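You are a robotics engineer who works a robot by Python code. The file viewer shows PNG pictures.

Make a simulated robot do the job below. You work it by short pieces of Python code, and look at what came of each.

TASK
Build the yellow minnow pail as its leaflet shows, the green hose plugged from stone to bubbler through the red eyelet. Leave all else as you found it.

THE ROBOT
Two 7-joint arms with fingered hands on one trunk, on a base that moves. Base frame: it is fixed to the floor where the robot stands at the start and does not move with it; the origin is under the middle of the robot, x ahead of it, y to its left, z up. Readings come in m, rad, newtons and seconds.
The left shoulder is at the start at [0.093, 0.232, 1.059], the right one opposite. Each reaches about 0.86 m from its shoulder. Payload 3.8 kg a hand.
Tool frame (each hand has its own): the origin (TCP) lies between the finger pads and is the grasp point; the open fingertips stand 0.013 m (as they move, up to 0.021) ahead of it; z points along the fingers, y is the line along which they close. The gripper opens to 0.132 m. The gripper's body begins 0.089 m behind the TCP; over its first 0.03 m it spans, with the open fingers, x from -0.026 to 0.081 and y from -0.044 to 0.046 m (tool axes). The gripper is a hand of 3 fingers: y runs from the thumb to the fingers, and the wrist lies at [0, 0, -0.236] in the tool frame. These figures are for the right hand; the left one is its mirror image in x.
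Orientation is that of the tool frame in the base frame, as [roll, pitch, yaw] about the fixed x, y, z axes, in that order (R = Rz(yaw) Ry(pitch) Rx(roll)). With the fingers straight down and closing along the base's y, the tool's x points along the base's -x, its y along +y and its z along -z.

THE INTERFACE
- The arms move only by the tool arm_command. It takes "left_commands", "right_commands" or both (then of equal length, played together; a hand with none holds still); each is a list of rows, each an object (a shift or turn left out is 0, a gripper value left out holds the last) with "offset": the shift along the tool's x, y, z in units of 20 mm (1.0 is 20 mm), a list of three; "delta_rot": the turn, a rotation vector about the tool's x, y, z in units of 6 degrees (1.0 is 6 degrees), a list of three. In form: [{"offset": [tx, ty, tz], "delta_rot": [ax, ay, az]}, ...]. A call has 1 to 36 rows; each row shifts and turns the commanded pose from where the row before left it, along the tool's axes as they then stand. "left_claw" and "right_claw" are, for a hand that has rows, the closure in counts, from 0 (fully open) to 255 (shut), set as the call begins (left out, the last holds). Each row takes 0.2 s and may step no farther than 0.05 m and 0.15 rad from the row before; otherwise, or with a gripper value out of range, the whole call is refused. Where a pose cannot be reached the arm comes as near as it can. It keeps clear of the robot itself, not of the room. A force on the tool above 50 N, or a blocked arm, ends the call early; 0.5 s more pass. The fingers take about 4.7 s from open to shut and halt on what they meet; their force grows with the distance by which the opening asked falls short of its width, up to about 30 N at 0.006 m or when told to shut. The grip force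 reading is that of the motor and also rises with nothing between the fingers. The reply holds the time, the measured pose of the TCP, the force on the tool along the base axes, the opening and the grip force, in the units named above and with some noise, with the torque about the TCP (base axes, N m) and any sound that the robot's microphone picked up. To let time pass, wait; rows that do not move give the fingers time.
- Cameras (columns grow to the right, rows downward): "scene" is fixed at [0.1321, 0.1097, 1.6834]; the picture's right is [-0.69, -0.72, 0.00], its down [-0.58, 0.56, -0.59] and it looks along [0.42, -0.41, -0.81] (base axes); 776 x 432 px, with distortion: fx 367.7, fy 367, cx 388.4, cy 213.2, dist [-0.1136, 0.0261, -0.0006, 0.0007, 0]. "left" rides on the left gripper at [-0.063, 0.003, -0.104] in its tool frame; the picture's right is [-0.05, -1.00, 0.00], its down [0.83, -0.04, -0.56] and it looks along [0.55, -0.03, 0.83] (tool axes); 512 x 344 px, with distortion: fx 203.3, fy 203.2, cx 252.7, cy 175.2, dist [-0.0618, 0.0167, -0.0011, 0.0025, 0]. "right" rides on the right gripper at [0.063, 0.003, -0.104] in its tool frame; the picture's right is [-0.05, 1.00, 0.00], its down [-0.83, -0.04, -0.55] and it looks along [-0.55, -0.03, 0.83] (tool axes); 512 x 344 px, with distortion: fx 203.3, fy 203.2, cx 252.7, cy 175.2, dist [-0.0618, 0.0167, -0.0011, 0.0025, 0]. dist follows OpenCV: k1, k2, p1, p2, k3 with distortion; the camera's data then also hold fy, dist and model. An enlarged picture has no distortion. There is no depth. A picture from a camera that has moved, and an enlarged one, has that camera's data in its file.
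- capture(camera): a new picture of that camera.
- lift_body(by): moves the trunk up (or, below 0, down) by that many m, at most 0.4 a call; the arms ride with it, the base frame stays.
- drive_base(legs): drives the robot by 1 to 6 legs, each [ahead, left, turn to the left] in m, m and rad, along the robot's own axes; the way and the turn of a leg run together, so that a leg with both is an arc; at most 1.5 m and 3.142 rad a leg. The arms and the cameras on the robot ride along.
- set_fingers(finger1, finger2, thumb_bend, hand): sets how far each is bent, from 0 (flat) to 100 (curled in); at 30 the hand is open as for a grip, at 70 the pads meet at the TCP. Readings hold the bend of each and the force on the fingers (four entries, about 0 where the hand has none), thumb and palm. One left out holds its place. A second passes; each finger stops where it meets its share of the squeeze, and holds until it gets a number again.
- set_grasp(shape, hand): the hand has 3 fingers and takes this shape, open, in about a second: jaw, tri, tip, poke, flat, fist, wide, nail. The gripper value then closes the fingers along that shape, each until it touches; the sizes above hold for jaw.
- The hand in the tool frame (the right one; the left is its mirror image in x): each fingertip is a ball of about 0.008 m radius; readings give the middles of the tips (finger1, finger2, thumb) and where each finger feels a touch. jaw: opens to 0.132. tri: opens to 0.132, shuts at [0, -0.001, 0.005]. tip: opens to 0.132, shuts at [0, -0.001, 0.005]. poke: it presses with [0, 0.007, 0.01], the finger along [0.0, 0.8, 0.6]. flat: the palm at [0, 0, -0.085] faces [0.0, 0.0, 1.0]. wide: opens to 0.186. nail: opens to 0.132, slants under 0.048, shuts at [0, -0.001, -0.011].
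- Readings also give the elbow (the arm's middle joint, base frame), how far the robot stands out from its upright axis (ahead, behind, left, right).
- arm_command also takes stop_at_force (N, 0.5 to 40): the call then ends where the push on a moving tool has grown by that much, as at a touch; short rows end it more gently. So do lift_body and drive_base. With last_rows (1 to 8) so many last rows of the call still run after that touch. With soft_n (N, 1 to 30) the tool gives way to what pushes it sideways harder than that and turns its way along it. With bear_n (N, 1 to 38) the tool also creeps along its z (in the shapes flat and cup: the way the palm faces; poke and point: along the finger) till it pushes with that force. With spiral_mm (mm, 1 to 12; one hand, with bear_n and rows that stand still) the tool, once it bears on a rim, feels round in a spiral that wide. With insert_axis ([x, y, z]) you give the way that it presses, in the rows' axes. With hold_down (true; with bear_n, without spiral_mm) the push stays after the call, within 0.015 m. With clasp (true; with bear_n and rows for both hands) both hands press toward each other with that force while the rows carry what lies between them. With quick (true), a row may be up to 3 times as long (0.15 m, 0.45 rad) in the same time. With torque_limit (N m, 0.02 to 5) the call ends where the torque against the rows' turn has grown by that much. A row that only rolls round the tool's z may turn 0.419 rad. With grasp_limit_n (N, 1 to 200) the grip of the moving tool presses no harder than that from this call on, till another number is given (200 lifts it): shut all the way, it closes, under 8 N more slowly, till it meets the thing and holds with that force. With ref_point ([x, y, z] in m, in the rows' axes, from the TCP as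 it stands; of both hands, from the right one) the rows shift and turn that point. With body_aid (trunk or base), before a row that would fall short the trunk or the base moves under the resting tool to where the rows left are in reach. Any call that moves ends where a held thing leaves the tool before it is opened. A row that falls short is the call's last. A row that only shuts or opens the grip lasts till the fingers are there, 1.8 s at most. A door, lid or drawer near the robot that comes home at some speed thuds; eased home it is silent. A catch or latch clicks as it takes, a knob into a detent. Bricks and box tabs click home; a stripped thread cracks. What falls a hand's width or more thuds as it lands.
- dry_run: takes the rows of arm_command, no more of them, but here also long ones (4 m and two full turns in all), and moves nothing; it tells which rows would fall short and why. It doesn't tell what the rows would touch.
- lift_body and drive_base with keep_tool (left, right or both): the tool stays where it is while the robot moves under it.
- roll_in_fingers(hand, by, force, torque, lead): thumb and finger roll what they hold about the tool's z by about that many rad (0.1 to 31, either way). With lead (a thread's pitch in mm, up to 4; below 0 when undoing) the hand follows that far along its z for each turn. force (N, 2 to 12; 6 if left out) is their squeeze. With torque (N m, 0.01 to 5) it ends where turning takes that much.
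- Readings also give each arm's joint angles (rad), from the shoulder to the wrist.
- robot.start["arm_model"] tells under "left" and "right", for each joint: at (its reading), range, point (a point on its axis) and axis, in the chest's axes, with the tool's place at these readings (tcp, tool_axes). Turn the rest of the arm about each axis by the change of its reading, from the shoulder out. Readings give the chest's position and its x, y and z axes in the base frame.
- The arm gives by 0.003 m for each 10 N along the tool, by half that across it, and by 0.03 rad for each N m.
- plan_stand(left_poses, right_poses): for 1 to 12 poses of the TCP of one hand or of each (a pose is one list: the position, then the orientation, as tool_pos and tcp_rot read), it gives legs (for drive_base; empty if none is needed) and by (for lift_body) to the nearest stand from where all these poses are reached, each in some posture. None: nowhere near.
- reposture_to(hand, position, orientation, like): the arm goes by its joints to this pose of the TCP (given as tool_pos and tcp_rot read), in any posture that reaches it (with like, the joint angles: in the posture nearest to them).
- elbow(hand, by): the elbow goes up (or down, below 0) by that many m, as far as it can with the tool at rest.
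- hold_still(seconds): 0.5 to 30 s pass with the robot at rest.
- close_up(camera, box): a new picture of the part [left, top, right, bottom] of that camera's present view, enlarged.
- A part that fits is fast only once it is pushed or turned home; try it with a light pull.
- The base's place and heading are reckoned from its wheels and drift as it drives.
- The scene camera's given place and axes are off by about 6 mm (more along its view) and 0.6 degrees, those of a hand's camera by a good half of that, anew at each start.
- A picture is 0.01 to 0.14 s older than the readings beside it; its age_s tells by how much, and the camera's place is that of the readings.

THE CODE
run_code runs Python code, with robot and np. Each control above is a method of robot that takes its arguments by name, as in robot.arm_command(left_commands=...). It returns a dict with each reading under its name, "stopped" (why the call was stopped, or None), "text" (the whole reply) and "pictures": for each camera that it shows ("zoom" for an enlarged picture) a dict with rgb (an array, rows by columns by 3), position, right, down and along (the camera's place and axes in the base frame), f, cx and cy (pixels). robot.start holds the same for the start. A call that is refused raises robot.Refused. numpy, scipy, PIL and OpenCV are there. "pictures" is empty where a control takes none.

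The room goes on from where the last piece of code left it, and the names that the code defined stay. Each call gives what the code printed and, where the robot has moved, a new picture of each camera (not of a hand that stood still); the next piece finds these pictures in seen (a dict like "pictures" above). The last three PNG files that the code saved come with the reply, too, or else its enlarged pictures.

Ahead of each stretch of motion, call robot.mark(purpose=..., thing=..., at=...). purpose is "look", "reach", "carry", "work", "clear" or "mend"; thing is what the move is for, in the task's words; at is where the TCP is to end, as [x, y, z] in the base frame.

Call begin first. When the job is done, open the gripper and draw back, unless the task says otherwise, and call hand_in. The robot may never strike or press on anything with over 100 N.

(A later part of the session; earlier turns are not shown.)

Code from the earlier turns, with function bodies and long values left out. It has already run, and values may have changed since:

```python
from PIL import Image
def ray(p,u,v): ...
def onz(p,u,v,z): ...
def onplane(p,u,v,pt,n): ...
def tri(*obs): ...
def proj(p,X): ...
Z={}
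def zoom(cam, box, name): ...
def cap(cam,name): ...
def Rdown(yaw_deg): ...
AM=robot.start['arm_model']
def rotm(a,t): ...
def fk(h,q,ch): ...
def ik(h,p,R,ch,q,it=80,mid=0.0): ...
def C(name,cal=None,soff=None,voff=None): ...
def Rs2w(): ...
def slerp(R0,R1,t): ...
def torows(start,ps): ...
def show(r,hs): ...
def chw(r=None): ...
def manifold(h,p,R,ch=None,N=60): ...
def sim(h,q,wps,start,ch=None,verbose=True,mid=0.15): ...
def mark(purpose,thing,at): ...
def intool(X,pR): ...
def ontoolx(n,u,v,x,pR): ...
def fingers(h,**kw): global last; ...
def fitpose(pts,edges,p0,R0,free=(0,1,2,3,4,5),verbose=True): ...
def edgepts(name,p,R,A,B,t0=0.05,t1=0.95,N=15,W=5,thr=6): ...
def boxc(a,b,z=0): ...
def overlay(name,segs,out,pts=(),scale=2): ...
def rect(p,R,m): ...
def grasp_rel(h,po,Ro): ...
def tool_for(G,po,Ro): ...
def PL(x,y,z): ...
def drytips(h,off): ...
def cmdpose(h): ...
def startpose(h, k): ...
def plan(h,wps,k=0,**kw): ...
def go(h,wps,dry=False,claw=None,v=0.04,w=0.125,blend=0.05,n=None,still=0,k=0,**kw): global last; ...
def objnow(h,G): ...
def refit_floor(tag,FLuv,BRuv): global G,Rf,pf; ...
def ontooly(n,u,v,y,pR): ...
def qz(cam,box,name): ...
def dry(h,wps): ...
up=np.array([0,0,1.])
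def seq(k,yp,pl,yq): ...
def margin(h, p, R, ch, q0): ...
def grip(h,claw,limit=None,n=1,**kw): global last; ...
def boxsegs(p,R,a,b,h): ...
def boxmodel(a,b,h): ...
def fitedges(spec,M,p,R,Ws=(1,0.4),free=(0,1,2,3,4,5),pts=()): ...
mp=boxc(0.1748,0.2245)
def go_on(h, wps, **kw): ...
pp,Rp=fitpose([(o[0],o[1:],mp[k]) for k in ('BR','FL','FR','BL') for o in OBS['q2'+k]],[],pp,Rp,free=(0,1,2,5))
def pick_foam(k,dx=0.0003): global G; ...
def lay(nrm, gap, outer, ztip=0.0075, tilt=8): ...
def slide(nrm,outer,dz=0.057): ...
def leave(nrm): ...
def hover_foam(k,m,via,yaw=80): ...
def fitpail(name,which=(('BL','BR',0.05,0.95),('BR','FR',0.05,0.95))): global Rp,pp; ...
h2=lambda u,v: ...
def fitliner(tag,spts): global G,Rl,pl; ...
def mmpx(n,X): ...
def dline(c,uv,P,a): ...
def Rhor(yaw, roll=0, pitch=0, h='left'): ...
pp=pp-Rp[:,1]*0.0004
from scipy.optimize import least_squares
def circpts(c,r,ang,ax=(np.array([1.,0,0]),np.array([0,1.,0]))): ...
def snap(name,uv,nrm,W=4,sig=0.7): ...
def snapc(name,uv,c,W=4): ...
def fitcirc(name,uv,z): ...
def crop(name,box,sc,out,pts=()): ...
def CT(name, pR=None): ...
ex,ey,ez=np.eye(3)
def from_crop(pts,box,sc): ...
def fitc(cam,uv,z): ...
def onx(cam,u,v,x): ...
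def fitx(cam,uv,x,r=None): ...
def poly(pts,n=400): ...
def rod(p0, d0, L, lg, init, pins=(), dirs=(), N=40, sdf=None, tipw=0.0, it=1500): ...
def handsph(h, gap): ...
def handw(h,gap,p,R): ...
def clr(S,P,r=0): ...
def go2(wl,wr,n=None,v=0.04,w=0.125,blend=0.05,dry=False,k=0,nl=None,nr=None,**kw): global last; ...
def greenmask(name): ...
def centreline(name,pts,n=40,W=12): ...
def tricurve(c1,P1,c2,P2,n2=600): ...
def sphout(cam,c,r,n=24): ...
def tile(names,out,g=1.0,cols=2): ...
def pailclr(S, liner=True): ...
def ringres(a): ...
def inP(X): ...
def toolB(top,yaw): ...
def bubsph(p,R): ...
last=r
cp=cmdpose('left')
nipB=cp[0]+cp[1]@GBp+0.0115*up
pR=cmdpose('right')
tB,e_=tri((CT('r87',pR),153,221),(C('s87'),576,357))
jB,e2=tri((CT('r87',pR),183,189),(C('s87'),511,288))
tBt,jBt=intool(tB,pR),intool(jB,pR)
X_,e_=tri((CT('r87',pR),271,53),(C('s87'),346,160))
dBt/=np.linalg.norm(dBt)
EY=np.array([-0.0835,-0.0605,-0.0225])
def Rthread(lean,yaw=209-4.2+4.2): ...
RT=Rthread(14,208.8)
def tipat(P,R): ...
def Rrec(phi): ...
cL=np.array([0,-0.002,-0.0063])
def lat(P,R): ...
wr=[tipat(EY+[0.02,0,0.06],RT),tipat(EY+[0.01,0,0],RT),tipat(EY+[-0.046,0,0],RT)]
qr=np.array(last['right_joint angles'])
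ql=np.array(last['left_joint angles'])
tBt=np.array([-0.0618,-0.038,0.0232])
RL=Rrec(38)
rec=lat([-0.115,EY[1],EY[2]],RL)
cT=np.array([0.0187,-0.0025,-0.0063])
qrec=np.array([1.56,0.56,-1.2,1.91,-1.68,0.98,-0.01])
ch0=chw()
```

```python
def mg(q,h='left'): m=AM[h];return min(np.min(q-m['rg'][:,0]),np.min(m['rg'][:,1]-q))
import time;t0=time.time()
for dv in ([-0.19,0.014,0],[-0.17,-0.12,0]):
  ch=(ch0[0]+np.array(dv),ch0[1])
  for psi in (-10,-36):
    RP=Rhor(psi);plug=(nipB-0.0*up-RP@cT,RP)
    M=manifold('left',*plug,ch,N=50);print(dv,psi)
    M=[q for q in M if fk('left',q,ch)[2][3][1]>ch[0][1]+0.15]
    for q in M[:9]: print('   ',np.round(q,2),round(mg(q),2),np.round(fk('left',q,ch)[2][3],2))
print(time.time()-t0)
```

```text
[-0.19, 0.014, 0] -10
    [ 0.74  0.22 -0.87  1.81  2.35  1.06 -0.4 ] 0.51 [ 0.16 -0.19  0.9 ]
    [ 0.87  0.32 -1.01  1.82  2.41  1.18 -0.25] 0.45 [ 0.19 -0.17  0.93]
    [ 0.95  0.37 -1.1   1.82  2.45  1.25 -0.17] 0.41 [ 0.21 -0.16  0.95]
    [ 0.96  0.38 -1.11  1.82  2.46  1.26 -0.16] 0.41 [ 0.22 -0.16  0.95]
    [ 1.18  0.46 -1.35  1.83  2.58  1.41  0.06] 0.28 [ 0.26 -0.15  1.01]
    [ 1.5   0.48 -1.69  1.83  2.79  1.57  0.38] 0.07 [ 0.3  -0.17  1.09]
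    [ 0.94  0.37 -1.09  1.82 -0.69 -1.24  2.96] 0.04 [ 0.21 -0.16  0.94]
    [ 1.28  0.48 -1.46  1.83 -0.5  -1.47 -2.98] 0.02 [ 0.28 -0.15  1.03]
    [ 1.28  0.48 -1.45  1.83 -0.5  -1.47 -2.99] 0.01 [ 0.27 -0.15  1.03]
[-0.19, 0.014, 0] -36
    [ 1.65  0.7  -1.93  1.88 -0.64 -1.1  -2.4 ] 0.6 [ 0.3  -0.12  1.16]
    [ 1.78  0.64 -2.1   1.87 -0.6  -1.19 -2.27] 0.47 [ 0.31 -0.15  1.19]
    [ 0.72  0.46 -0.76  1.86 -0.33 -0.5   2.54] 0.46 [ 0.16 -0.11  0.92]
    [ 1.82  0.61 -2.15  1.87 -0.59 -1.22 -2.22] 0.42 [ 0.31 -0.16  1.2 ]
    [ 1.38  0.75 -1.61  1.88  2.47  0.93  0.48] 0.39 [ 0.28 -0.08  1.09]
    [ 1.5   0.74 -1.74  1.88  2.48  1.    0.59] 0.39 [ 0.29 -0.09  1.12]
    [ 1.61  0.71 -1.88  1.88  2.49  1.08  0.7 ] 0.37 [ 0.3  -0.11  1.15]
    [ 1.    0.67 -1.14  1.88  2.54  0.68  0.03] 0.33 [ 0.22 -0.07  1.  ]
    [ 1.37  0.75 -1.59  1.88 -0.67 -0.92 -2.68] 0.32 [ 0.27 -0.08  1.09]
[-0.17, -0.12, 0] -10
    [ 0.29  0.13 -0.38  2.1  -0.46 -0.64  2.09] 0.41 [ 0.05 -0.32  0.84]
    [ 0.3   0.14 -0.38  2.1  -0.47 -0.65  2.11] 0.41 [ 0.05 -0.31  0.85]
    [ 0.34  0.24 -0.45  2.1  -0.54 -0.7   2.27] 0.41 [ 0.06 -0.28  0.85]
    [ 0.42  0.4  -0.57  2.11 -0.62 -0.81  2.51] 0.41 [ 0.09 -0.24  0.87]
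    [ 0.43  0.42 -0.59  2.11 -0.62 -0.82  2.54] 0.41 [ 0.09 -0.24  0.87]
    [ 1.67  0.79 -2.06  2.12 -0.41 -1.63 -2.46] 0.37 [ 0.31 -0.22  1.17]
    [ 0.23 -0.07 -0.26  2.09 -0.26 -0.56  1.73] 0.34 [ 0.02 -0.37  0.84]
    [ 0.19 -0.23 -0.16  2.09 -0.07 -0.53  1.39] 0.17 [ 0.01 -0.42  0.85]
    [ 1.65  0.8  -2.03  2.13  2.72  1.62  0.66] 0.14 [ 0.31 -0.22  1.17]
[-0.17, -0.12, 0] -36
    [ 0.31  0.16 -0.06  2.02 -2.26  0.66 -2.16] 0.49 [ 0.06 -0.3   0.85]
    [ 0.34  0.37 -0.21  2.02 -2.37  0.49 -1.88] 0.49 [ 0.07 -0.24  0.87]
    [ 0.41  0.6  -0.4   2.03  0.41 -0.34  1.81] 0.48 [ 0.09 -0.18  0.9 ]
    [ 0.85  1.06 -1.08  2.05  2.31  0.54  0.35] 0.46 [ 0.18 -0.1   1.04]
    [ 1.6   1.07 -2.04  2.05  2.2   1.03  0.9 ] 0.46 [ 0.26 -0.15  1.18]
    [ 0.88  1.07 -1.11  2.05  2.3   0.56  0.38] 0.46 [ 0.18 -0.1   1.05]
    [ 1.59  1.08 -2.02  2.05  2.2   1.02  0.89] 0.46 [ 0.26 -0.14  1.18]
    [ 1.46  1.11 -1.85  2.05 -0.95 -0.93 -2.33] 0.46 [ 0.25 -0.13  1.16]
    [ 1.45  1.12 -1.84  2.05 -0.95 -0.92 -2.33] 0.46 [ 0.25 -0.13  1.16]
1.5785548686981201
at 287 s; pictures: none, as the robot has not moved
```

```python
dv=-0.18*Rp[:,0];ch=(ch0[0]+dv,ch0[1])
RP=Rhor(-36);hovP=(nipB+0.02*up-RP@cT,RP);plug=(nipB-0.0115*up-RP@cT,RP)
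q0_,_=ik('left',rec[0]+dv,rec[1],ch,qrec)
for seed in ([1.65,0.7,-1.93,1.88,-0.64,-1.1,-2.4],[1.45,0.75,-1.68,1.88,-0.67,-0.96,-2.6]):
    q1_,_=ik('left',*hovP,ch,seed);print(q0_,q1_)
    for t in np.linspace(0,1,9):
        p_,R_,_,_=fk('left',q0_+(q1_-q0_)*t,ch);print(round(t,2),inP(p_),'z',np.round(Rp.T@R_[:,2],2),'x',np.round(Rp.T@R_[:,0],2),pailclr(handw('left',0.003,p_,R_))[0])
pre=[(cp[0]-0.05*cp[1][:,2],cp[1]),(rec[0]-0.04*RL[:,2],RL),rec]
path=[fk('left',q0_+(q1_-q0_)*t,ch)[:2] for t in np.linspace(0,1,9)[1:]]+[plug]
go('left',pre+[(p_-dv,R_) for p_,R_ in path],dry=True,v=0.04,w=0.12,blend=0.01)
go('left',pre+[(p_-dv,R_) for p_,R_ in (hovP,plug)],dry=True,v=0.04,w=0.12,blend=0.01);
```

```text
[ 1.5562  0.564  -1.1998  1.91   -1.684   0.9758 -0.0101] [ 1.6856  0.7293 -1.9242  1.9548 -0.5983 -1.1228 -2.44  ]
0.0 [-295.   -62.8  -28.7] z [-0.   -0.62 -0.79] x [-1. -0.  0.] 134.1
0.12 [-318.3  -88.7  -21. ] z [-0.09 -0.74 -0.66] x [-0.98  0.2  -0.08] 143.7
0.25 [-326.3 -107.2   -7.3] z [-0.12 -0.85 -0.51] x [-0.93  0.27 -0.23] 151.2
0.38 [-316.3 -116.9    7.8] z [-0.08 -0.93 -0.36] x [-0.88  0.23 -0.41] 153.0
0.5 [-288.4 -115.3   19.6] z [ 0.05 -0.97 -0.22] x [-0.81  0.09 -0.58] 149.0
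0.62 [-246.4  -99.2   24.7] z [ 0.23 -0.97 -0.12] x [-0.67 -0.07 -0.74] 119.4
0.75 [-196.5  -65.4   21.6] z [ 0.45 -0.89 -0.05] x [-0.46 -0.19 -0.87] 79.3
0.88 [-147.1  -12.2   12. ] z [ 0.67 -0.74 -0.02] x [-0.22 -0.17 -0.96] 39.4
1.0 [-106.5   59.6   -0.3] z [ 0.85 -0.53  0.  ] x [-0. -0. -1.] -1.3
[ 1.5562  0.564  -1.1998  1.91   -1.684   0.9758 -0.0101] [ 1.4779  0.776  -1.6748  1.958  -0.6169 -0.9977 -2.6457]
0.0 [-295.   -62.8  -28.7] z [-0.   -0.62 -0.79] x [-1. -0.  0.] 134.1
0.12 [-314.7  -86.4  -17.3] z [-0.09 -0.75 -0.65] x [-0.98  0.2  -0.1 ] 142.0
0.25 [-319.6 -103.1    0.9] z [-0.11 -0.87 -0.49] x [-0.93  0.27 -0.26] 149.3
0.38 [-307.3 -111.1   20.7] z [-0.06 -0.95 -0.32] x [-0.87  0.21 -0.45] 152.8
0.5 [-278.7 -107.7   36.6] z [ 0.06 -0.98 -0.16] x [-0.77  0.06 -0.63] 147.1
0.62 [-237.5  -90.5   43.8] z [ 0.25 -0.97 -0.05] x [-0.62 -0.12 -0.78] 112.6
0.75 [-189.8  -57.3   39.7] z [ 0.46 -0.89  0.01] x [-0.41 -0.22 -0.89] 76.7
0.88 [-143.5   -6.9   24.1] z [ 0.67 -0.74  0.03] x [-0.17 -0.19 -0.97] 37.8
1.0 [-106.5   59.6   -0.3] z [ 0.85 -0.53  0.  ] x [-0. -0. -1.] -1.3
31 rows every row is in reach
left fingertips at the last pose, as now bent (base frame): [[0.717, -0.466, 0.975], [0.717, -0.466, 0.951], [0.676, -0.523, 0.963]]
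24 rows every row is in reach
left fingertips at the last pose, as now bent (base frame): [[0.717, -0.466, 0.975], [0.717, -0.466, 0.951], [0.676, -0.522, 0.963]]
at 287 s; pictures: scene
```

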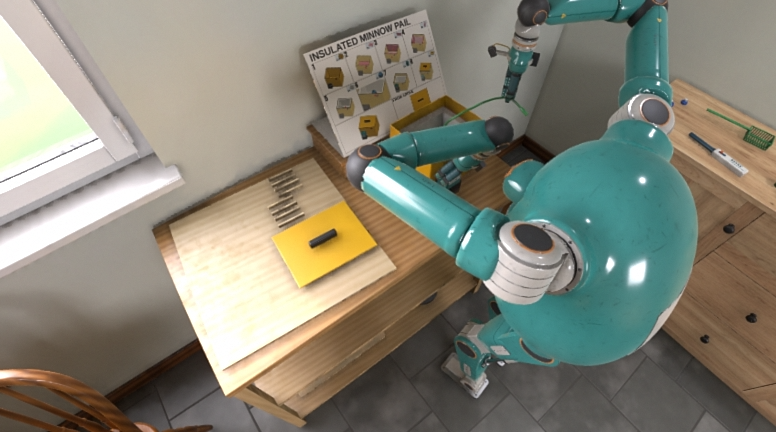

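```python
mark('clear','bubbler',cp[0]-0.05*cp[1][:,2])
r=robot.set_grasp(shape='nail',hand='left');last=r;show(r,['left'])
cp=cmdpose('left');zoom('left',[166,85,346,215],'l88')
cam=CT('l88',cp);print(inP(onz(cam,263,213,nipB[2])))
hovL=(rec[0]-0.05*RL[:,2]-0.008*Rp[:,0],RL)
wl=[(cp[0]-0.06*cp[1][:,2],cp[1]),hovL]
wr=[(PL(-0.02,-0.10,0.07),Rthread(8,208.8)),tipat(EY+[0.014,0,0.04],RT)]
pl,pr=go2(wl,wr,dry=True,v=0.016,w=0.08,blend=0.03)
for i,(a,b) in enumerate(zip(pl,pr)):
    g=max(0.022,0.132-0.0056*i);A=handw('left',g,*a);B=handw('right',0,*b)
    print(i,round(1000*clr(A,B)),pailclr(A)[0],pailclr(B)[0],round(1000*clr(A,np.vstack([bubsph(*cp),np.r_[nipB,0.003]]))))
```

```text
t 287.7 stopped: None
left p [ 0.5029 -0.489   0.9291] F [-0.6, 0.3, -0.5] T [0.03, 0.01, -0.01] gap 0.1305 grip 0.0 bend [33.0, 33.0, 31.0] ff [0.0, 0.1, 0.0, 0.1, 0.0, 0.0] 
  tips [[-0.0114, 0.0702, 0.006], [0.0118, 0.0688, 0.0071], [0.0, -0.0737, 0.0051]] q [1.663, 0.496, -1.354, 2.171, -2.082, 1.677, 0.349] elbow [0.4972, -0.1881, 1.1568]
  > stops so far: 1
[-112.7   60.6  -39. ]
14 rows every row is in reach
left fingertips at the last pose, as now bent (base frame): [[0.506, -0.52, 0.957], [0.482, -0.52, 0.957], [0.487, -0.631, 1.046]]
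right fingertips at the last pose, as now bent (base frame): [[0.63, -0.605, 1.008], [0.609, -0.617, 1.013], [0.612, -0.597, 1.013]]
0 143 21.6 71.0 31
1 138 23.7 66.5 33
2 135 27.4 62.1 35
3 129 28.6 58.6 34
4 121 27.8 56.1 28
5 114 26.4 53.5 23
6 108 24.4 50.8 19
7 98 22.5 47.2 10
8 89 20.8 43.2 5
9 80 19.3 37.5 14
10 71 17.9 32.7 19
11 62 16.6 31.3 27
12 56 15.0 31.4 37
13 52 14.1 30.2 41
at 288 s; pictures: scene, left, l88.png
```

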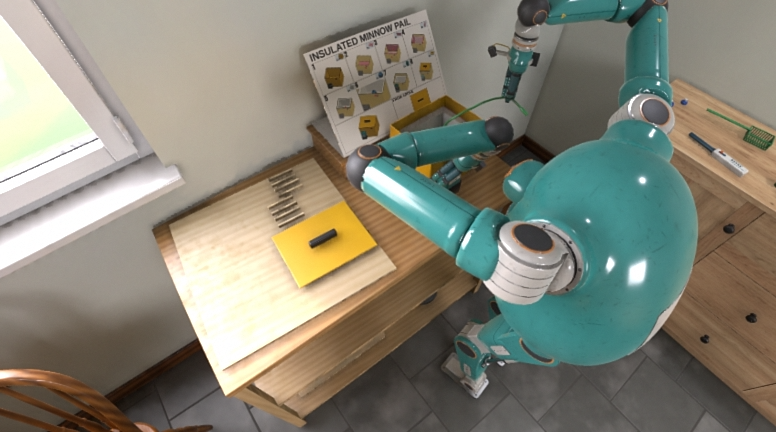

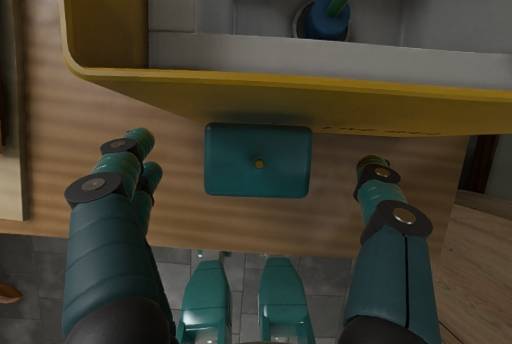

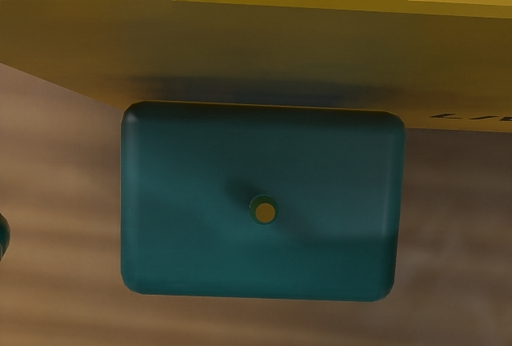

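```python
def sdfP(P):
    def ring(P,a,b,ao,bo,zt):
        dx,dy=np.abs(P[:,0]),np.abs(P[:,1]);din=np.minimum(a-dx,b-dy);dout=np.maximum(dx-ao,dy-bo);dh=np.maximum(din,dout);dz=P[:,2]-zt
        return np.hypot(np.maximum(dh,0),np.maximum(dz,0))+np.minimum(np.maximum(dh,dz),0)
    return np.minimum(np.minimum(ring(P,0.0844,0.10925,0.0874,0.11225,0),ring(P-[0.0015,0.002,0],0.06025,0.085,0.0874,0.11225,-0.037)),P[:,2]+0.149)
rear=np.array([0.72,-0.68,-0.1]);rear/=np.linalg.norm(rear)
A0=np.array([0.0015,0.002,-0.091])
def loopfor(poses,ini):
    for p_,R_ in poses:
        e=Rp.T@(p_+R_@np.array([0.006,-0.002,0.005])-pp);d=-Rp.T@R_@rear
        ini=rod(A0,up,0.325,0.10,ini,pins=[(0.325,e)],dirs=[(0.325,d)],sdf=sdfP,N=32,it=600)
    return ini
X=loopfor([pR],np.array([A0,A0+[0,0,0.05],[-0.04,-0.03,0.03],[-0.085,-0.12,0.07],[-0.09,-0.16,0.07]]))
print(np.round(1000*X[::4]))
print([np.round(proj(C('s81'),PL(*x))) for x in X[::4]])
wl=[(cp[0]-0.08*cp[1][:,2],cp[1]),(hovL[0]+np.array([-0.008,0.035,0.006]),slerp(cp[1],RL,0.6)),hovL]
wr=[(PL(-0.01,-0.11,0.07),Rthread(8,208.8)),tipat(EY+[0.014,0,0.04],RT)]
pl,pr=go2(wl,wr,dry=True,v=0.016,w=0.08,blend=0.03)
print([round(1000*clr(handw('left',max(0.022,0.132-0.0056*i),*a),np.vstack([bubsph(*cp),np.r_[nipB,0.003]]))) for i,a in enumerate(pl)])
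X1=loopfor(pr,X);print(np.round(1000*X1[::4]))
X2=loopfor([tipat(EY+[0.014,0,z],RT) for z in (0.03,0.02,0.01,0)],X1);print(np.round(1000*X2[::4]))
X3=loopfor([tipat(EY+[x,0,0],RT) for x in (0,-0.015,-0.03,-0.048)],X2);print(np.round(1000*X3[::4]))
```

```text
[[   2.    2.  -91.]
 [   0.    7.  -51.]
 [  -6.   12.  -11.]
 [ -20.    8.   27.]
 [ -39.  -11.   56.]
 [ -56.  -44.   73.]
 [ -70.  -82.   77.]
 [ -79. -121.   75.]
 [ -88. -161.   70.]]
[array([254., 223.]), array([256., 189.]), array([262., 157.]), array([284., 125.]), array([327.,  94.]), array([380.,  69.]), array([431.,  52.]), array([476.,  40.]), array([519.,  29.])]
16 rows every row is in reach
left fingertips at the last pose, as now bent (base frame): [[0.506, -0.52, 0.957], [0.482, -0.52, 0.957], [0.487, -0.631, 1.046]]
right fingertips at the last pose, as now bent (base frame): [[0.63, -0.605, 1.008], [0.609, -0.616, 1.013], [0.612, -0.597, 1.013]]
[31, 33, 33, 38, 45, 45, 42, 36, 28, 22, 23, 30, 32, 38, 43, 44]
[[  2.   2. -91.]
 [ -3.  19. -56.]
 [ -5.  54. -35.]
 [  4.  85. -11.]
 [ 25.  90.  21.]
 [ 40.  59.  40.]
 [ 37.  19.  37.]
 [ 23. -17.  25.]
 [ 10. -54.  17.]]
[[  2.   2. -91.]
 [ -6.  16. -55.]
 [-12.  48. -31.]
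 [  3.  81. -14.]
 [ 40.  85.  -6.]
 [ 62.  53.  -9.]
 [ 52.  15. -16.]
 [ 29. -18. -21.]
 [ 10. -54. -24.]]
[[  2.   2. -91.]
 [ 11.  13. -54.]
 [ 22.  42. -28.]
 [ 13.  75.  -9.]
 [-23.  89.  -2.]
 [-54.  65.  -7.]
 [-60.  26. -15.]
 [-53. -13. -21.]
 [-54. -54. -24.]]
at 288 s; pictures: scene
```

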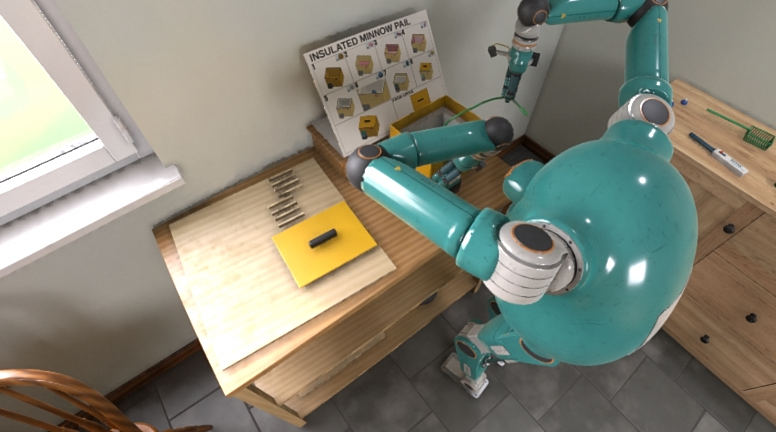

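```python
mark('carry','green hose to the red eyelet',tipat(EY+[0.008,0,0],RT)[0])
r=go2(wl,wr,v=0.016,w=0.08,blend=0.03,left_claw=210)
cap('left','L89');cap('right','R89');zoom('right',[190,125,330,265],'r89')
```

```text
t 291.4 stopped: None
left p [ 0.4898 -0.582   1.006 ] F [-1.0, 0.4, -0.7] T [0.01, 0.03, 0.0] gap 0.023 grip 0.0 bend [69.0, 69.0, 52.0] ff [0.0, 0.1, 0.1, 0.0, 0.0, 0.1] 
  tips [[-0.0127, 0.0196, -0.012], [0.0121, 0.019, -0.0116], [-0.0008, -0.0208, -0.0121]] q [1.461, 0.593, -0.979, 2.002, -1.679, 1.187, -0.005] elbow [0.4845, -0.1397, 1.1135]
right p [ 0.6185 -0.6186  1.017 ] F [0.0, -0.5, -0.5] T [0.01, -0.02, 0.0] gap 0.0 grip 13.9 bend [71.0, 71.0, 70.0] ff [0.0, 0.1, 0.0, 0.0, 0.0, 0.0] 
  tips [[0.0119, 0.0048, 0.0062], [-0.0126, 0.0062, 0.0054], [0.0004, -0.0099, 0.0053]] q [1.922, 0.97, -1.557, 1.484, -1.08, 1.597, -1.187] elbow [0.4715, -0.8232, 1.271]
  > left joints allow a turn about the tool's z of: [2.967, -2.967]
  > right joints allow a turn about the tool's z of: [4.538, -1.92]
  > stops so far: 1
left err mm [-0.0561 -0.3298  0.7623] deg [0.2111 0.0331 0.1311]
right err mm [ 1.493  -0.8634  0.0018] deg [-0.0748 -0.2582 -0.0744]
at 291 s; pictures: scene, right, left, L89.png, R89.png, r89.png
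```

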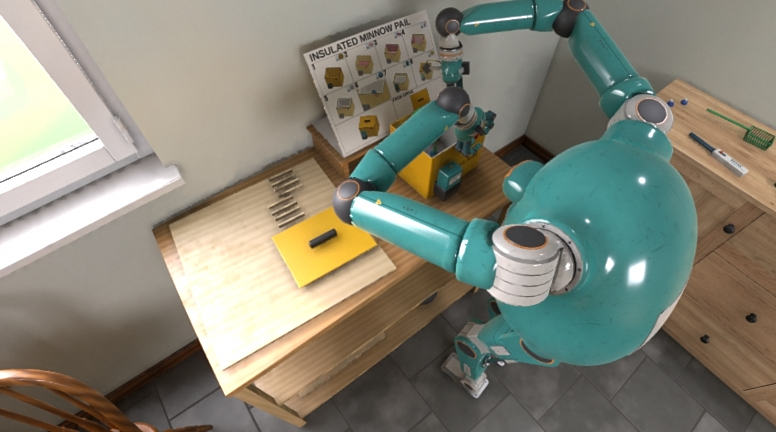

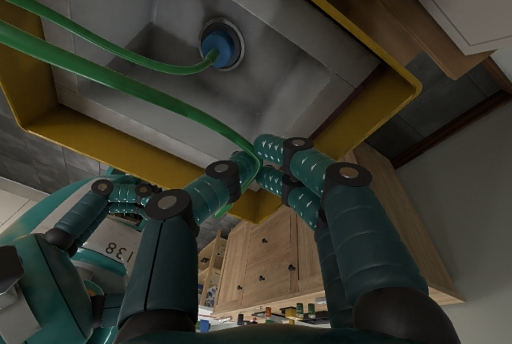

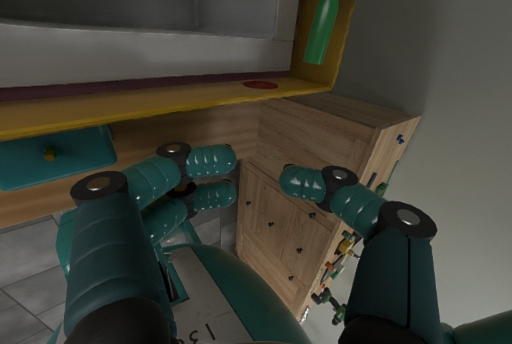

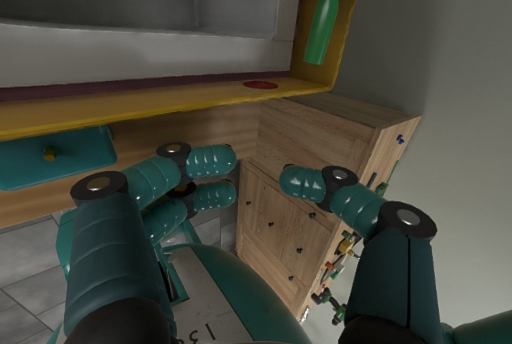

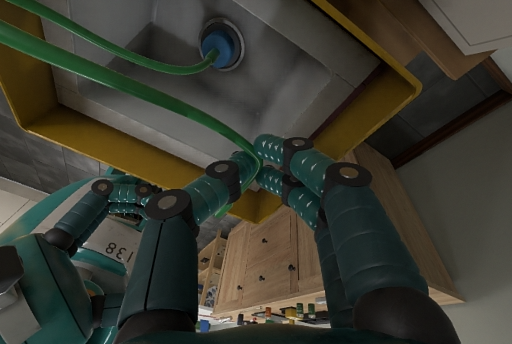

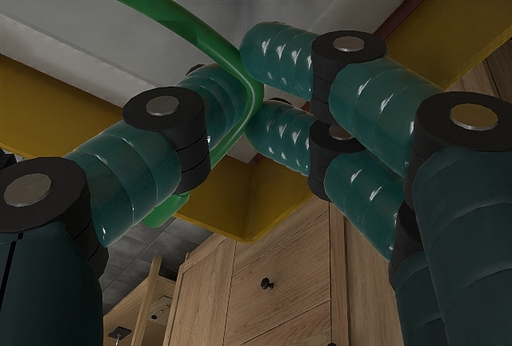

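```python
zoom('left',[230,0,380,101],'l89');zoom('left',[220,55,306,113],'l89e')
tile(['l89','l89e','l80e','r89'],'t1',0.65,2)
```

```text
tile 512 346
at 291 s; pictures: l89.png, l89e.png, t1.png
```

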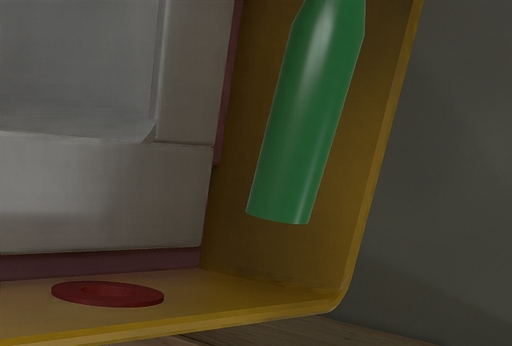

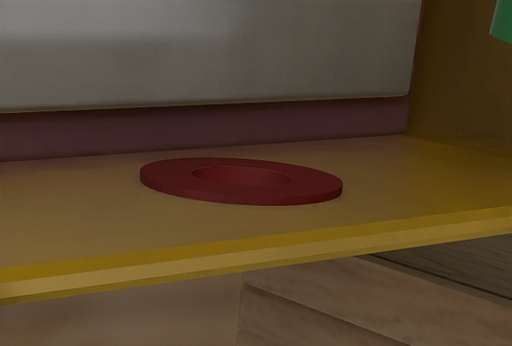

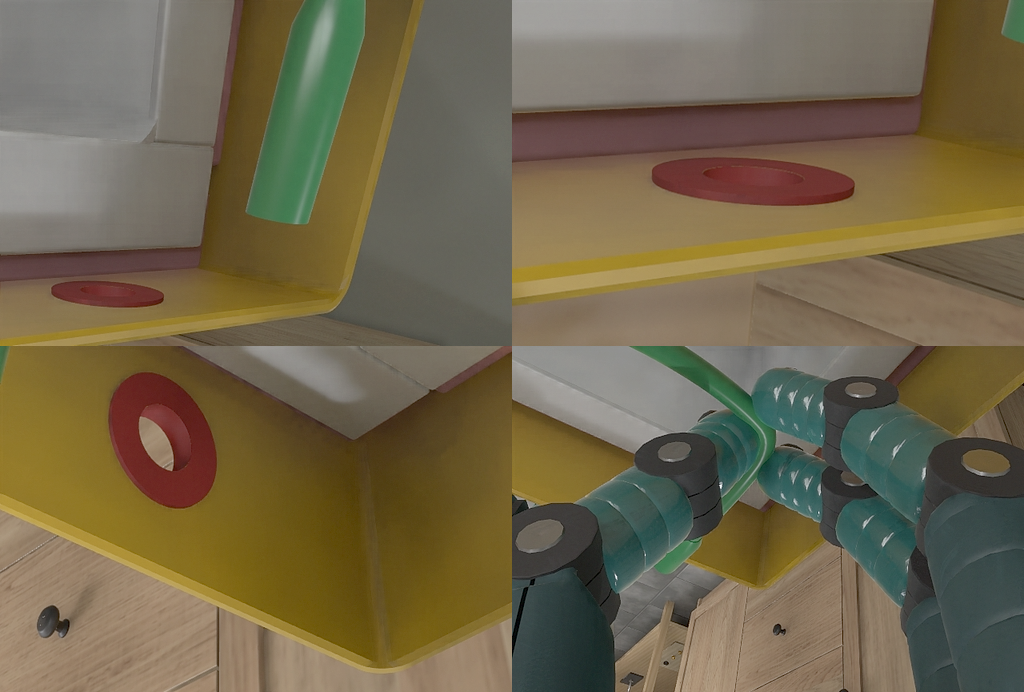

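```python
def CPf(cam,p,R):
    c=dict(cam);c['position']=R.T@(cam['position']-p)
    for k in ('right','down','along'): c[k]=R.T@cam[k]
    return c
def mm(x): return np.round(1000*np.array(x),1)
# eyelet from the earlier frontal view
spec=[('l80e','FR','FL',0.03,0.30,6),('l80e','FR','BR',0.04,0.12,6),('L80','BR','FR',0.05,0.25,3),('L80','BR','BL',0.04,0.3,3),('L80','FL','FR',0.04,0.2,3),('L80','FL','BL',0.04,0.3,3)]
pA,RA,E=fitedges(spec,mp,pp,Rp,free=(0,1,2,5));print(mm(pA-pp))
cA_=CPf(C('l80e'),pA,RA)
c0=np.array([-0.0835,-0.0605,-0.0225]);c0=onx(cA_,165,92,-0.0835)
for rad in (0.0118,):
    uv=np.array([proj(cA_,X) for X in circpts(c0,rad,np.arange(0,360,15),(ey,ez))]);uv2=snapc('l80e',uv,proj(cA_,c0),4);print(fitx(cA_,uv2,-0.0835))
print(mm(c0))
uv=np.array([proj(cA_,X) for X in circpts(c0,0.0058,np.arange(0,360,15),(ey,ez))]);uv3=snapc('l80e',uv,proj(cA_,c0),3);print(fitx(cA_,uv3,-0.0835))
crop('l80e',(90,15,240,175),5,'c1',np.vstack([uv2,uv3]))
print('left now',mm(onplane(CPf(C('l89e'),pp,Rp),241.5,176,ez*-0.0225,ez)))
spec=[('r89','FR','FL',0.03,0.16,6),('r89','FR','BR',0.04,0.2,6),('R89','BR','FR',0.05,0.4,3),('R89','BR','BL',0.04,0.4,3),('R89','FL','FR',0.04,0.4,3),('R89','FL','BL',0.04,0.2,3)]
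pB,RB_,E=fitedges(spec,mp,pp,Rp,free=(0,1,2,5));print(mm(pB-pp))
cR=CPf(C('r89'),pB,RB_);cL_=CPf(C('l89'),pp,Rp)
X_,e_=tri((cR,153,221),(cL_,277.5,215));print('tip',mm(X_),e_)
X2_,e_=tri((cR,178,194),(cL_,328,30));print('shoulder',mm(X2_),e_)
print(ray(cR,153,221)[1],ray(cL_,277.5,215)[1],mm(cR['position']),mm(cL_['position']))
```

```text
pose [ 0.6142 -0.5573  0.9942] rpy [ 0.      0.     -4.0043] rms 0.22224382373235968 max 0.6588490772980974
pose [ 0.6142 -0.5568  0.9945] rpy [ 0.      0.     -3.9903] rms 0.177986469076268 max 0.40189966161067675
[-0.7  2.  -0. ]
(array([-62.03, -23.51,  11.78]), array([-0.04,  0.05,  0.15,  0.2 ,  0.19,  0.15,  0.07, -0.03, -0.16,
       -0.27, -0.2 , -0.11,  0.01,  0.01,  0.13,  0.19,  0.14,  0.14,
        0.1 ,  0.02, -0.08, -0.26, -0.28, -0.14]))
[-83.5 -62.3 -23.5]
(array([-62.31, -23.81,   5.76]), array([-0.04, -0.  , -0.01, -0.  ,  0.01,  0.03, -0.06,  0.06,  0.03,
       -0.05, -0.04,  0.14, -0.12,  0.03, -0.01, -0.02,  0.  ,  0.01,
        0.01, -0.04, -0.01,  0.1 , -0.01, -0.02]))
left now [-85.3 -60.3 -22.5]
pose [ 0.6169 -0.5578  0.9942] rpy [ 0.      0.     -4.6802] rms 0.6020852162016955 max 1.670346341735495
pose [ 0.6166 -0.5577  0.9942] rpy [ 0.      0.     -4.6808] rms 0.5708326276407654 max 1.706292926678552
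[ 1.7  1.1 -0.4]
tip [-68.8 -61.9  16.8] [0.0015, 0.0015]
shoulder [-46.8 -62.5  17.9] [0.0008, 0.0008]
[-0.834  -0.2056 -0.512 ] [-0.0564 -0.7925 -0.6072] [ 85.4 -24.7 112.8] [-61.6  32.7  87.5]
at 291 s; pictures: c1.png
```

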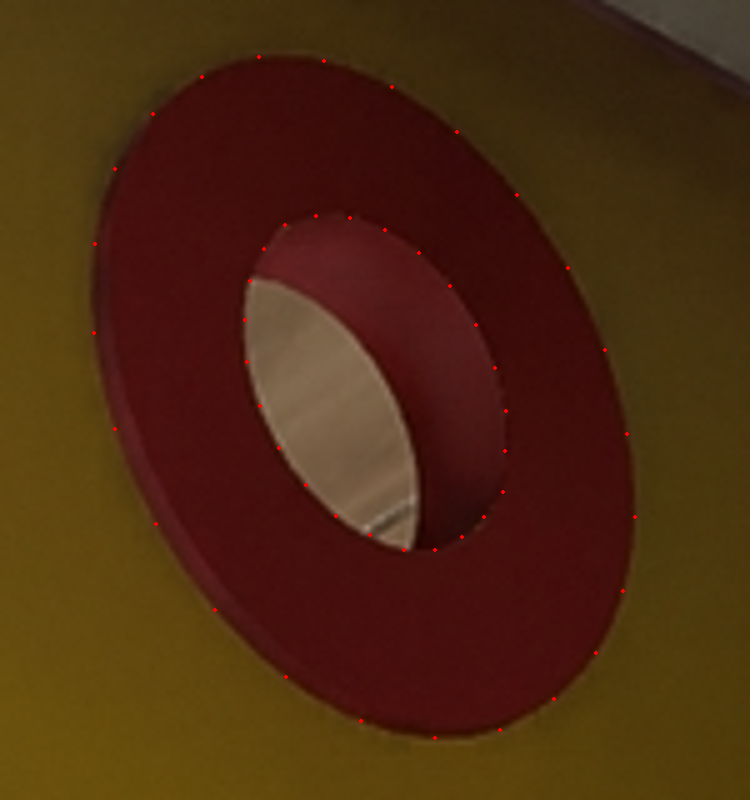

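```python
cr_=cmdpose('right')
t=cr_[0]+Rp@np.array([-0.009,0.0005,-0.0393])
r=go('right',[(cr_[0]+Rp@np.array([-0.002,0.0005,-0.03]),cr_[1]),(t,cr_[1])],v=0.008,blend=0.008)
zoom('left',[220,45,306,103],'l90');zoom('right',[190,180,276,238],'r90');cap('right','R90')
tile(['l90','r90'],'t1',0.65,2)
```

```text
t 293.3 stopped: None
right p [ 0.6085 -0.6165  0.977 ] F [-0.5, 0.3, 0.3] T [-0.01, 0.01, 0.0] gap 0.0 grip 13.9 bend [71.0, 71.0, 70.0] ff [0.0, 0.1, 0.1, 0.0, 0.0, 0.0] 
  tips [[0.0119, 0.0048, 0.0062], [-0.0126, 0.0062, 0.0054], [0.0004, -0.0099, 0.0053]] q [1.859, 0.972, -1.571, 1.548, -1.127, 1.518, -1.155] elbow [0.4712, -0.8295, 1.2551]
  > right joints allow a turn about the tool's z of: [4.538, -1.92]
  > stops so far: 1
  err mm [ 0.6139  0.011  -0.5275] deg [-0.0465 -0.3037 -0.0934] track [ 0.6139  0.011  -0.5275]
tile 512 346
at 293 s; pictures: scene, right, r90.png, R90.png, t1.png
```

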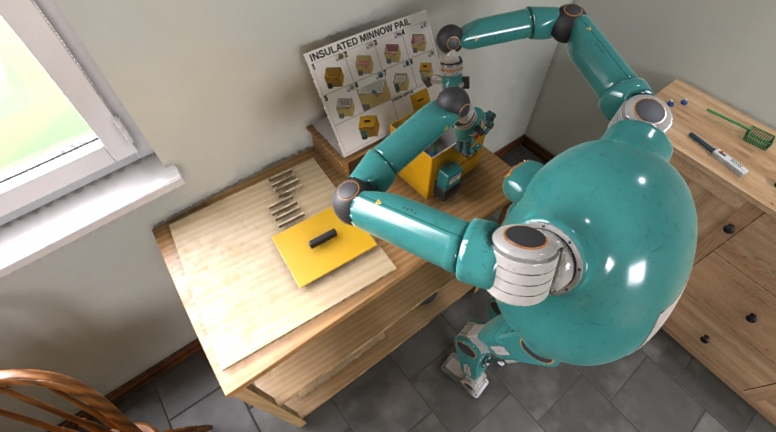

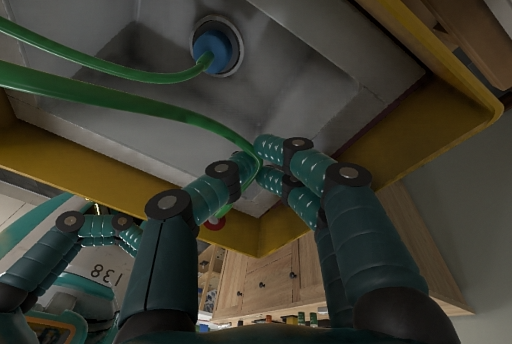

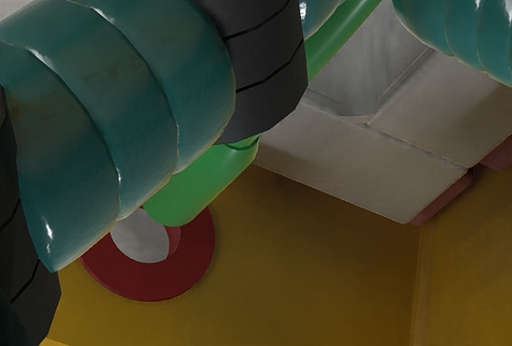

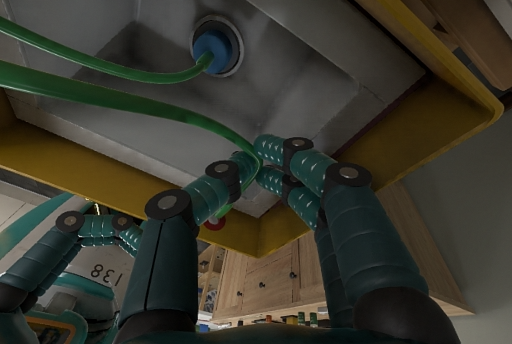

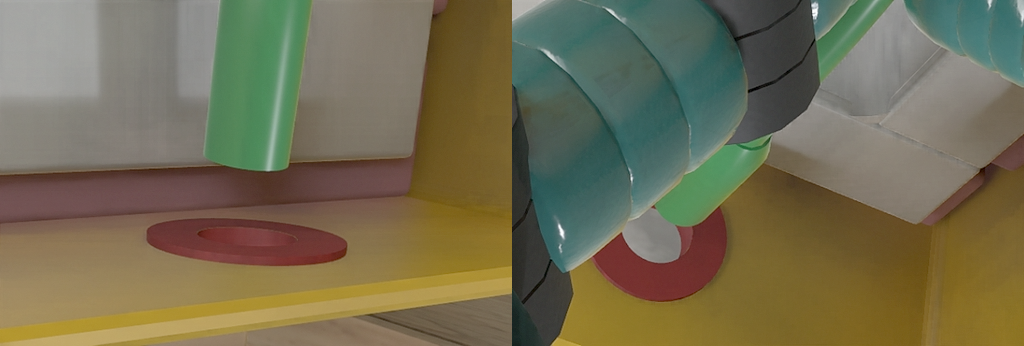

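```python
EY=np.array([-0.0835,-0.0615,-0.023])
def anchor(cam,uv,X):
    # shift the camera so that the ray through uv passes through X
    o,d=ray(cam,*uv);v=X-o;c=dict(cam);c['position']=cam['position']+(v-d*(v@d));return c
cR=CPf(C('r90'),pp,Rp);cL_=CPf(C('l90'),pp,Rp)
eo=snapc('r90',[(85,265),(100,285),(125,298),(150,301),(178,294),(200,278),(213,255),(215,230),(210,210)],(146,236),3)
f_=fitx(cR,eo,-0.0837,0.0118);print(f_,fitx(cR,eo,-0.0837)[0])
eh=snapc('r90',[(113,243),(122,255),(137,262),(155,262),(170,256),(179,243),(181,230)],(146,232),2.5);f2=fitx(cR,eh,-0.0835,0.0058);print(f2)
ce=np.r_[-0.0835,(f_[0]+f2[0])/2000]
cR=anchor(cR,proj(cR,ce),EY);cL_=anchor(cL_,(248,236),EY)
tp=snapc('r90',[(145,210),(153,220),(165,225),(178,226),(188,222)],(170,201),2.5)
tl=snapc('l90',[(204,150),(288,160)],(246,156),2.5)
ftp=fitx(cR,tp,-0.076,0.0048);print(ftp)
uvR=proj(cR,np.r_[-0.076,ftp[0]/1000]);uvL=((tl[0][0]+tl[1][0])/2-0.3,160.5)
X_,e_=tri((cR,*uvR),(cL_,*uvL));print('tip-eyelet',mm(X_-EY),e_)
crop('r90',(70,140,270,310),5,'c1',np.vstack([eo,eh,tp]))
print(mm(onplane(cL_,265,0,X_,np.array([0,0.6,0.8]))-X_))
```

```text
(array([-58.25, -22.84]), array([-0.07,  0.  ,  0.05,  0.05, -0.01, -0.05, -0.02, -0.02,  0.04])) [-58.27 -22.82  11.78]
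(array([-63.03, -15.93]), array([ 3.02,  0.94, -1.4 , -3.26, -1.81,  0.75,  2.9 ]))
(array([-60.96, -20.18]), array([ 1.31, -0.44, -1.32, -0.43,  1.25]))
tip-eyelet [7.9 1.4 2.2] [0.0011, 0.0011]
[15.2  0.3 -0.2]
at 293 s; pictures: c1.png
```

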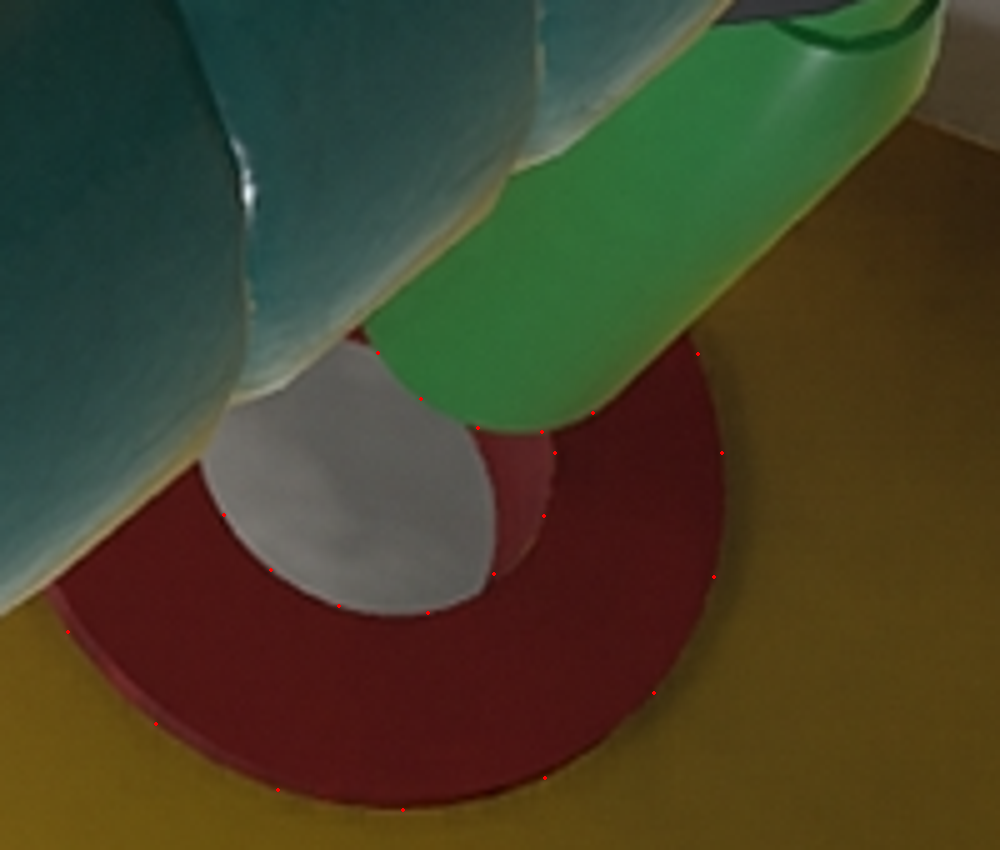

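```python
def fitx2(cam,uv,x,r,c0):
    X=np.array([onx(cam,u,v,x)[1:] for u,v in uv]);s=least_squares(lambda a:1000*(np.linalg.norm(X-a,axis=1)-r),onx(cam,*c0,x)[1:]);return np.r_[x,s.x],np.round(s.fun,2)
cR=CPf(C('r90'),pp,Rp)
f_=fitx2(cR,eo,-0.0840,0.0118,(146,236));f2=fitx2(cR,eh,-0.0835,0.0058,(146,232));print(f_,f2)
cR=anchor(cR,proj(cR,f2[0]),EY)
ftp=fitx2(cR,tp,-0.0758,0.0048,(170,201));print(mm(ftp[0]-EY),ftp[1])
X_,e_=tri((cR,*proj(cR,ftp[0])),(cL_,*uvL));print('tip-eyelet',mm(X_-EY),e_)
print('left only',mm(onplane(cL_,*uvL,ftp[0],ey)-EY))
```

```text
(array([-0.084 , -0.0583, -0.023 ]), array([-0.06,  0.01,  0.05,  0.05, -0.01, -0.06, -0.02, -0.01,  0.06])) (array([-0.0835, -0.0584, -0.0229]), array([-0.04,  0.02,  0.05,  0.08, -0.18,  0.04,  0.05]))
[ 7.7 -0.8 -1.7] [-0.03  0.02  0.02 -0.01 -0.01]
tip-eyelet [ 7.6 -0.7 -1.9] [0.0001, 0.0001]
left only [ 7.6 -0.8 -2.2]
at 293 s; pictures: none, as the robot has not moved
```

```python
cr_=cmdpose('right')
mark('work','green hose through the red eyelet',cr_[0]+Rp@np.array([-0.058,0.0007,0.004]))
r=go('right',[(cr_[0]+Rp@np.array([-0.0055,0.0007,0.002]),cr_[1])],n=2)
def measure_tip(k):
    ln,rn='l%s'%k,'r%s'%k
    zoom('left',[220,45,306,103],ln);zoom('right',[190,180,276,238],rn)
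    a=Image.fromarray(np.clip(255*(Z[ln]['rgb']/255.)**0.65,0,255).astype(np.uint8)).crop((130,120,370,290)).resize((720,510),Image.BICUBIC)
    b=Image.fromarray(np.clip(255*(Z[rn]['rgb']/255.)**0.65,0,255).astype(np.uint8)).crop((80,125,280,295)).resize((600,510),Image.BICUBIC)
    T=Image.new('RGB',(1320,510));T.paste(a,(0,0));T.paste(b,(720,0));T.save('t1.png')
measure_tip(91)
```

```text
t 293.9 stopped: None
right p [ 0.6036 -0.6161  0.9786] F [0.3, -0.2, 0.8] T [0.03, -0.02, 0.01] gap 0.0 grip 14.1 bend [71.0, 71.0, 70.0] ff [0.0, 0.0, 0.0, 0.1, 0.0, 0.0] 
  tips [[0.0119, 0.0048, 0.0062], [-0.0126, 0.0062, 0.0054], [0.0004, -0.0099, 0.0053]] q [1.861, 0.979, -1.569, 1.569, -1.126, 1.517, -1.143] elbow [0.47, -0.8318, 1.2527]
  > right joints allow a turn about the tool's z of: [4.538, -1.92]
  > stops so far: 1
  err mm [ 0.8701 -0.5706 -0.8944] deg [-0.0477 -0.2908 -0.0419] track [ 0.8701 -0.5706 -0.8944]
at 294 s; pictures: scene, right, l91.png, r91.png, t1.png
```

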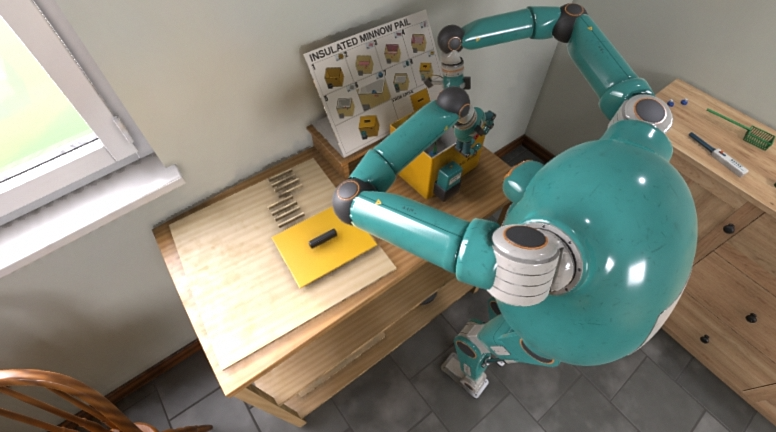

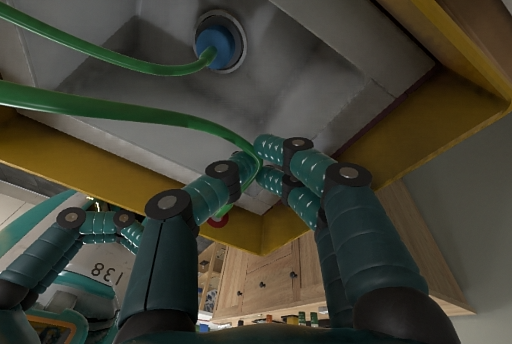

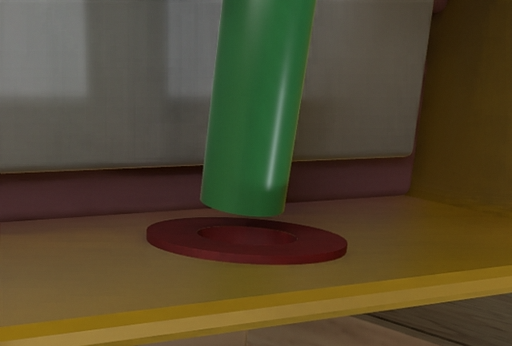

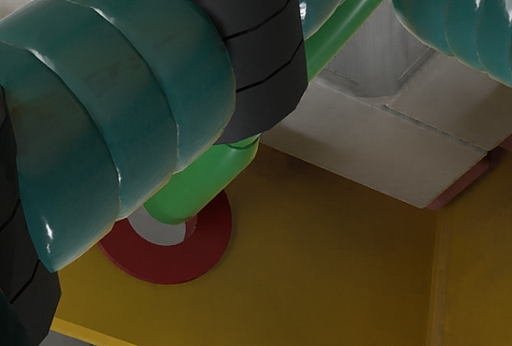

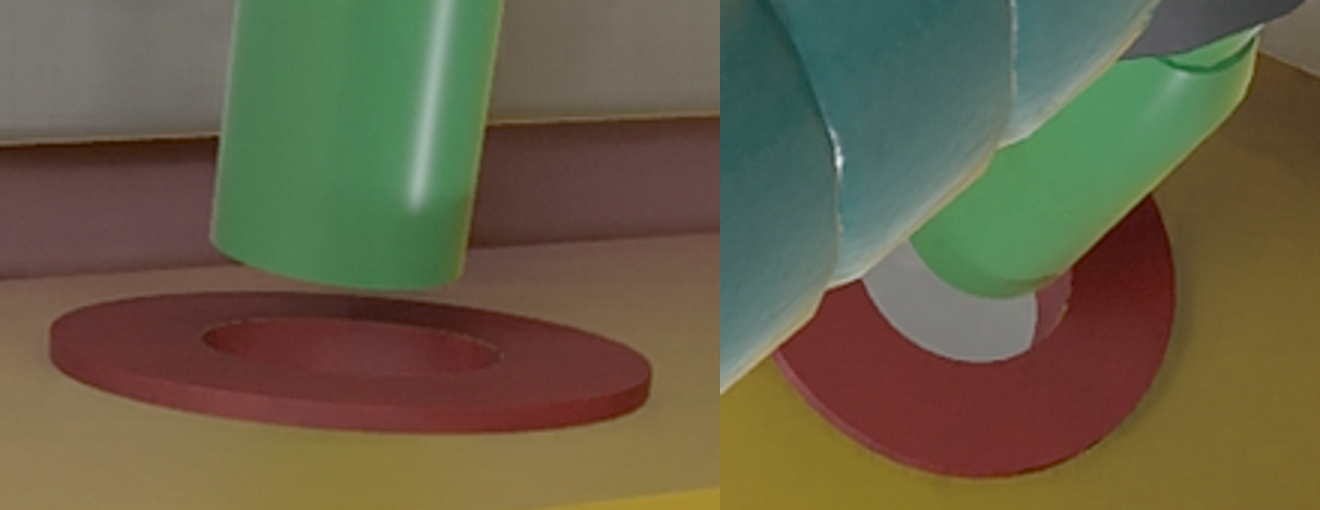

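```python
cR=CPf(C('r91'),pp,Rp);cL_=anchor(CPf(C('l91'),pp,Rp),(247.3,235),EY)
eo=snapc('r91',[(102,251),(117,269),(142,281),(167,284),(195,277),(217,261),(229,238),(231,213),(226,194)],(163,219),3)
f_=fitx2(cR,eo,-0.0840,0.0118,(163,219));print(f_)
cR=anchor(cR,proj(cR,f_[0]),EY+[-0.0005,0,0])
tp=snapc('r91',[(145,208),(153,218),(165,223),(178,224),(188,220)],(170,199),2.5)
ftp=fitx2(cR,tp,-0.0808,0.0048,(170,199));print(mm(ftp[0]-EY),ftp[1])
X_,e_=tri((cR,*proj(cR,ftp[0])),(cL_,242.3,205));print('tip-eyelet',mm(X_-EY),e_)
```

```text
(array([-0.084 , -0.0601, -0.0224]), array([-0.39,  0.14,  0.15,  0.08, -0.02, -0.09, -0.07, -0.04, -0.  ]))
[ 2.7  0.  -1. ] [-0.03  0.03  0.03 -0.04  0.01]
tip-eyelet [ 3.   0.2 -0.9] [0.0001, 0.0001]
at 294 s; pictures: none, as the robot has not moved
```

```python
cr_=cmdpose('right')
ps=[(cr_[0]+Rp@np.array(d),cr_[1]) for d in ([-0.001,-0.0001,0.001],[-0.003,-0.0001,0.0011],[-0.006,-0.0001,0.0011],[-0.009,-0.0001,0.0011],[-0.012,-0.0001,0.0011])]
r=robot.arm_command(right_commands=torows(cr_,ps));last=r;show(r,['right'])
measure_tip(92)
```

```text
t 295.3 stopped: None
right p [ 0.5906 -0.6136  0.9795] F [1.1, -0.4, -0.8] T [0.03, -0.03, -0.01] gap 0.0 grip 14.3 bend [71.0, 71.0, 70.0] ff [0.1, 0.0, 0.0, 0.1, 0.0, 0.1] 
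  tips [[0.0119, 0.0048, 0.0062], [-0.0126, 0.0062, 0.0054], [0.0004, -0.0099, 0.0053]] q [1.864, 1.004, -1.564, 1.634, -1.126, 1.503, -1.103] elbow [0.4648, -0.839, 1.2569]
  > right joints allow a turn about the tool's z of: [4.538, -1.92]
  > stops so far: 1
at 295 s; pictures: scene, right, l92.png, r92.png, t1.png
```

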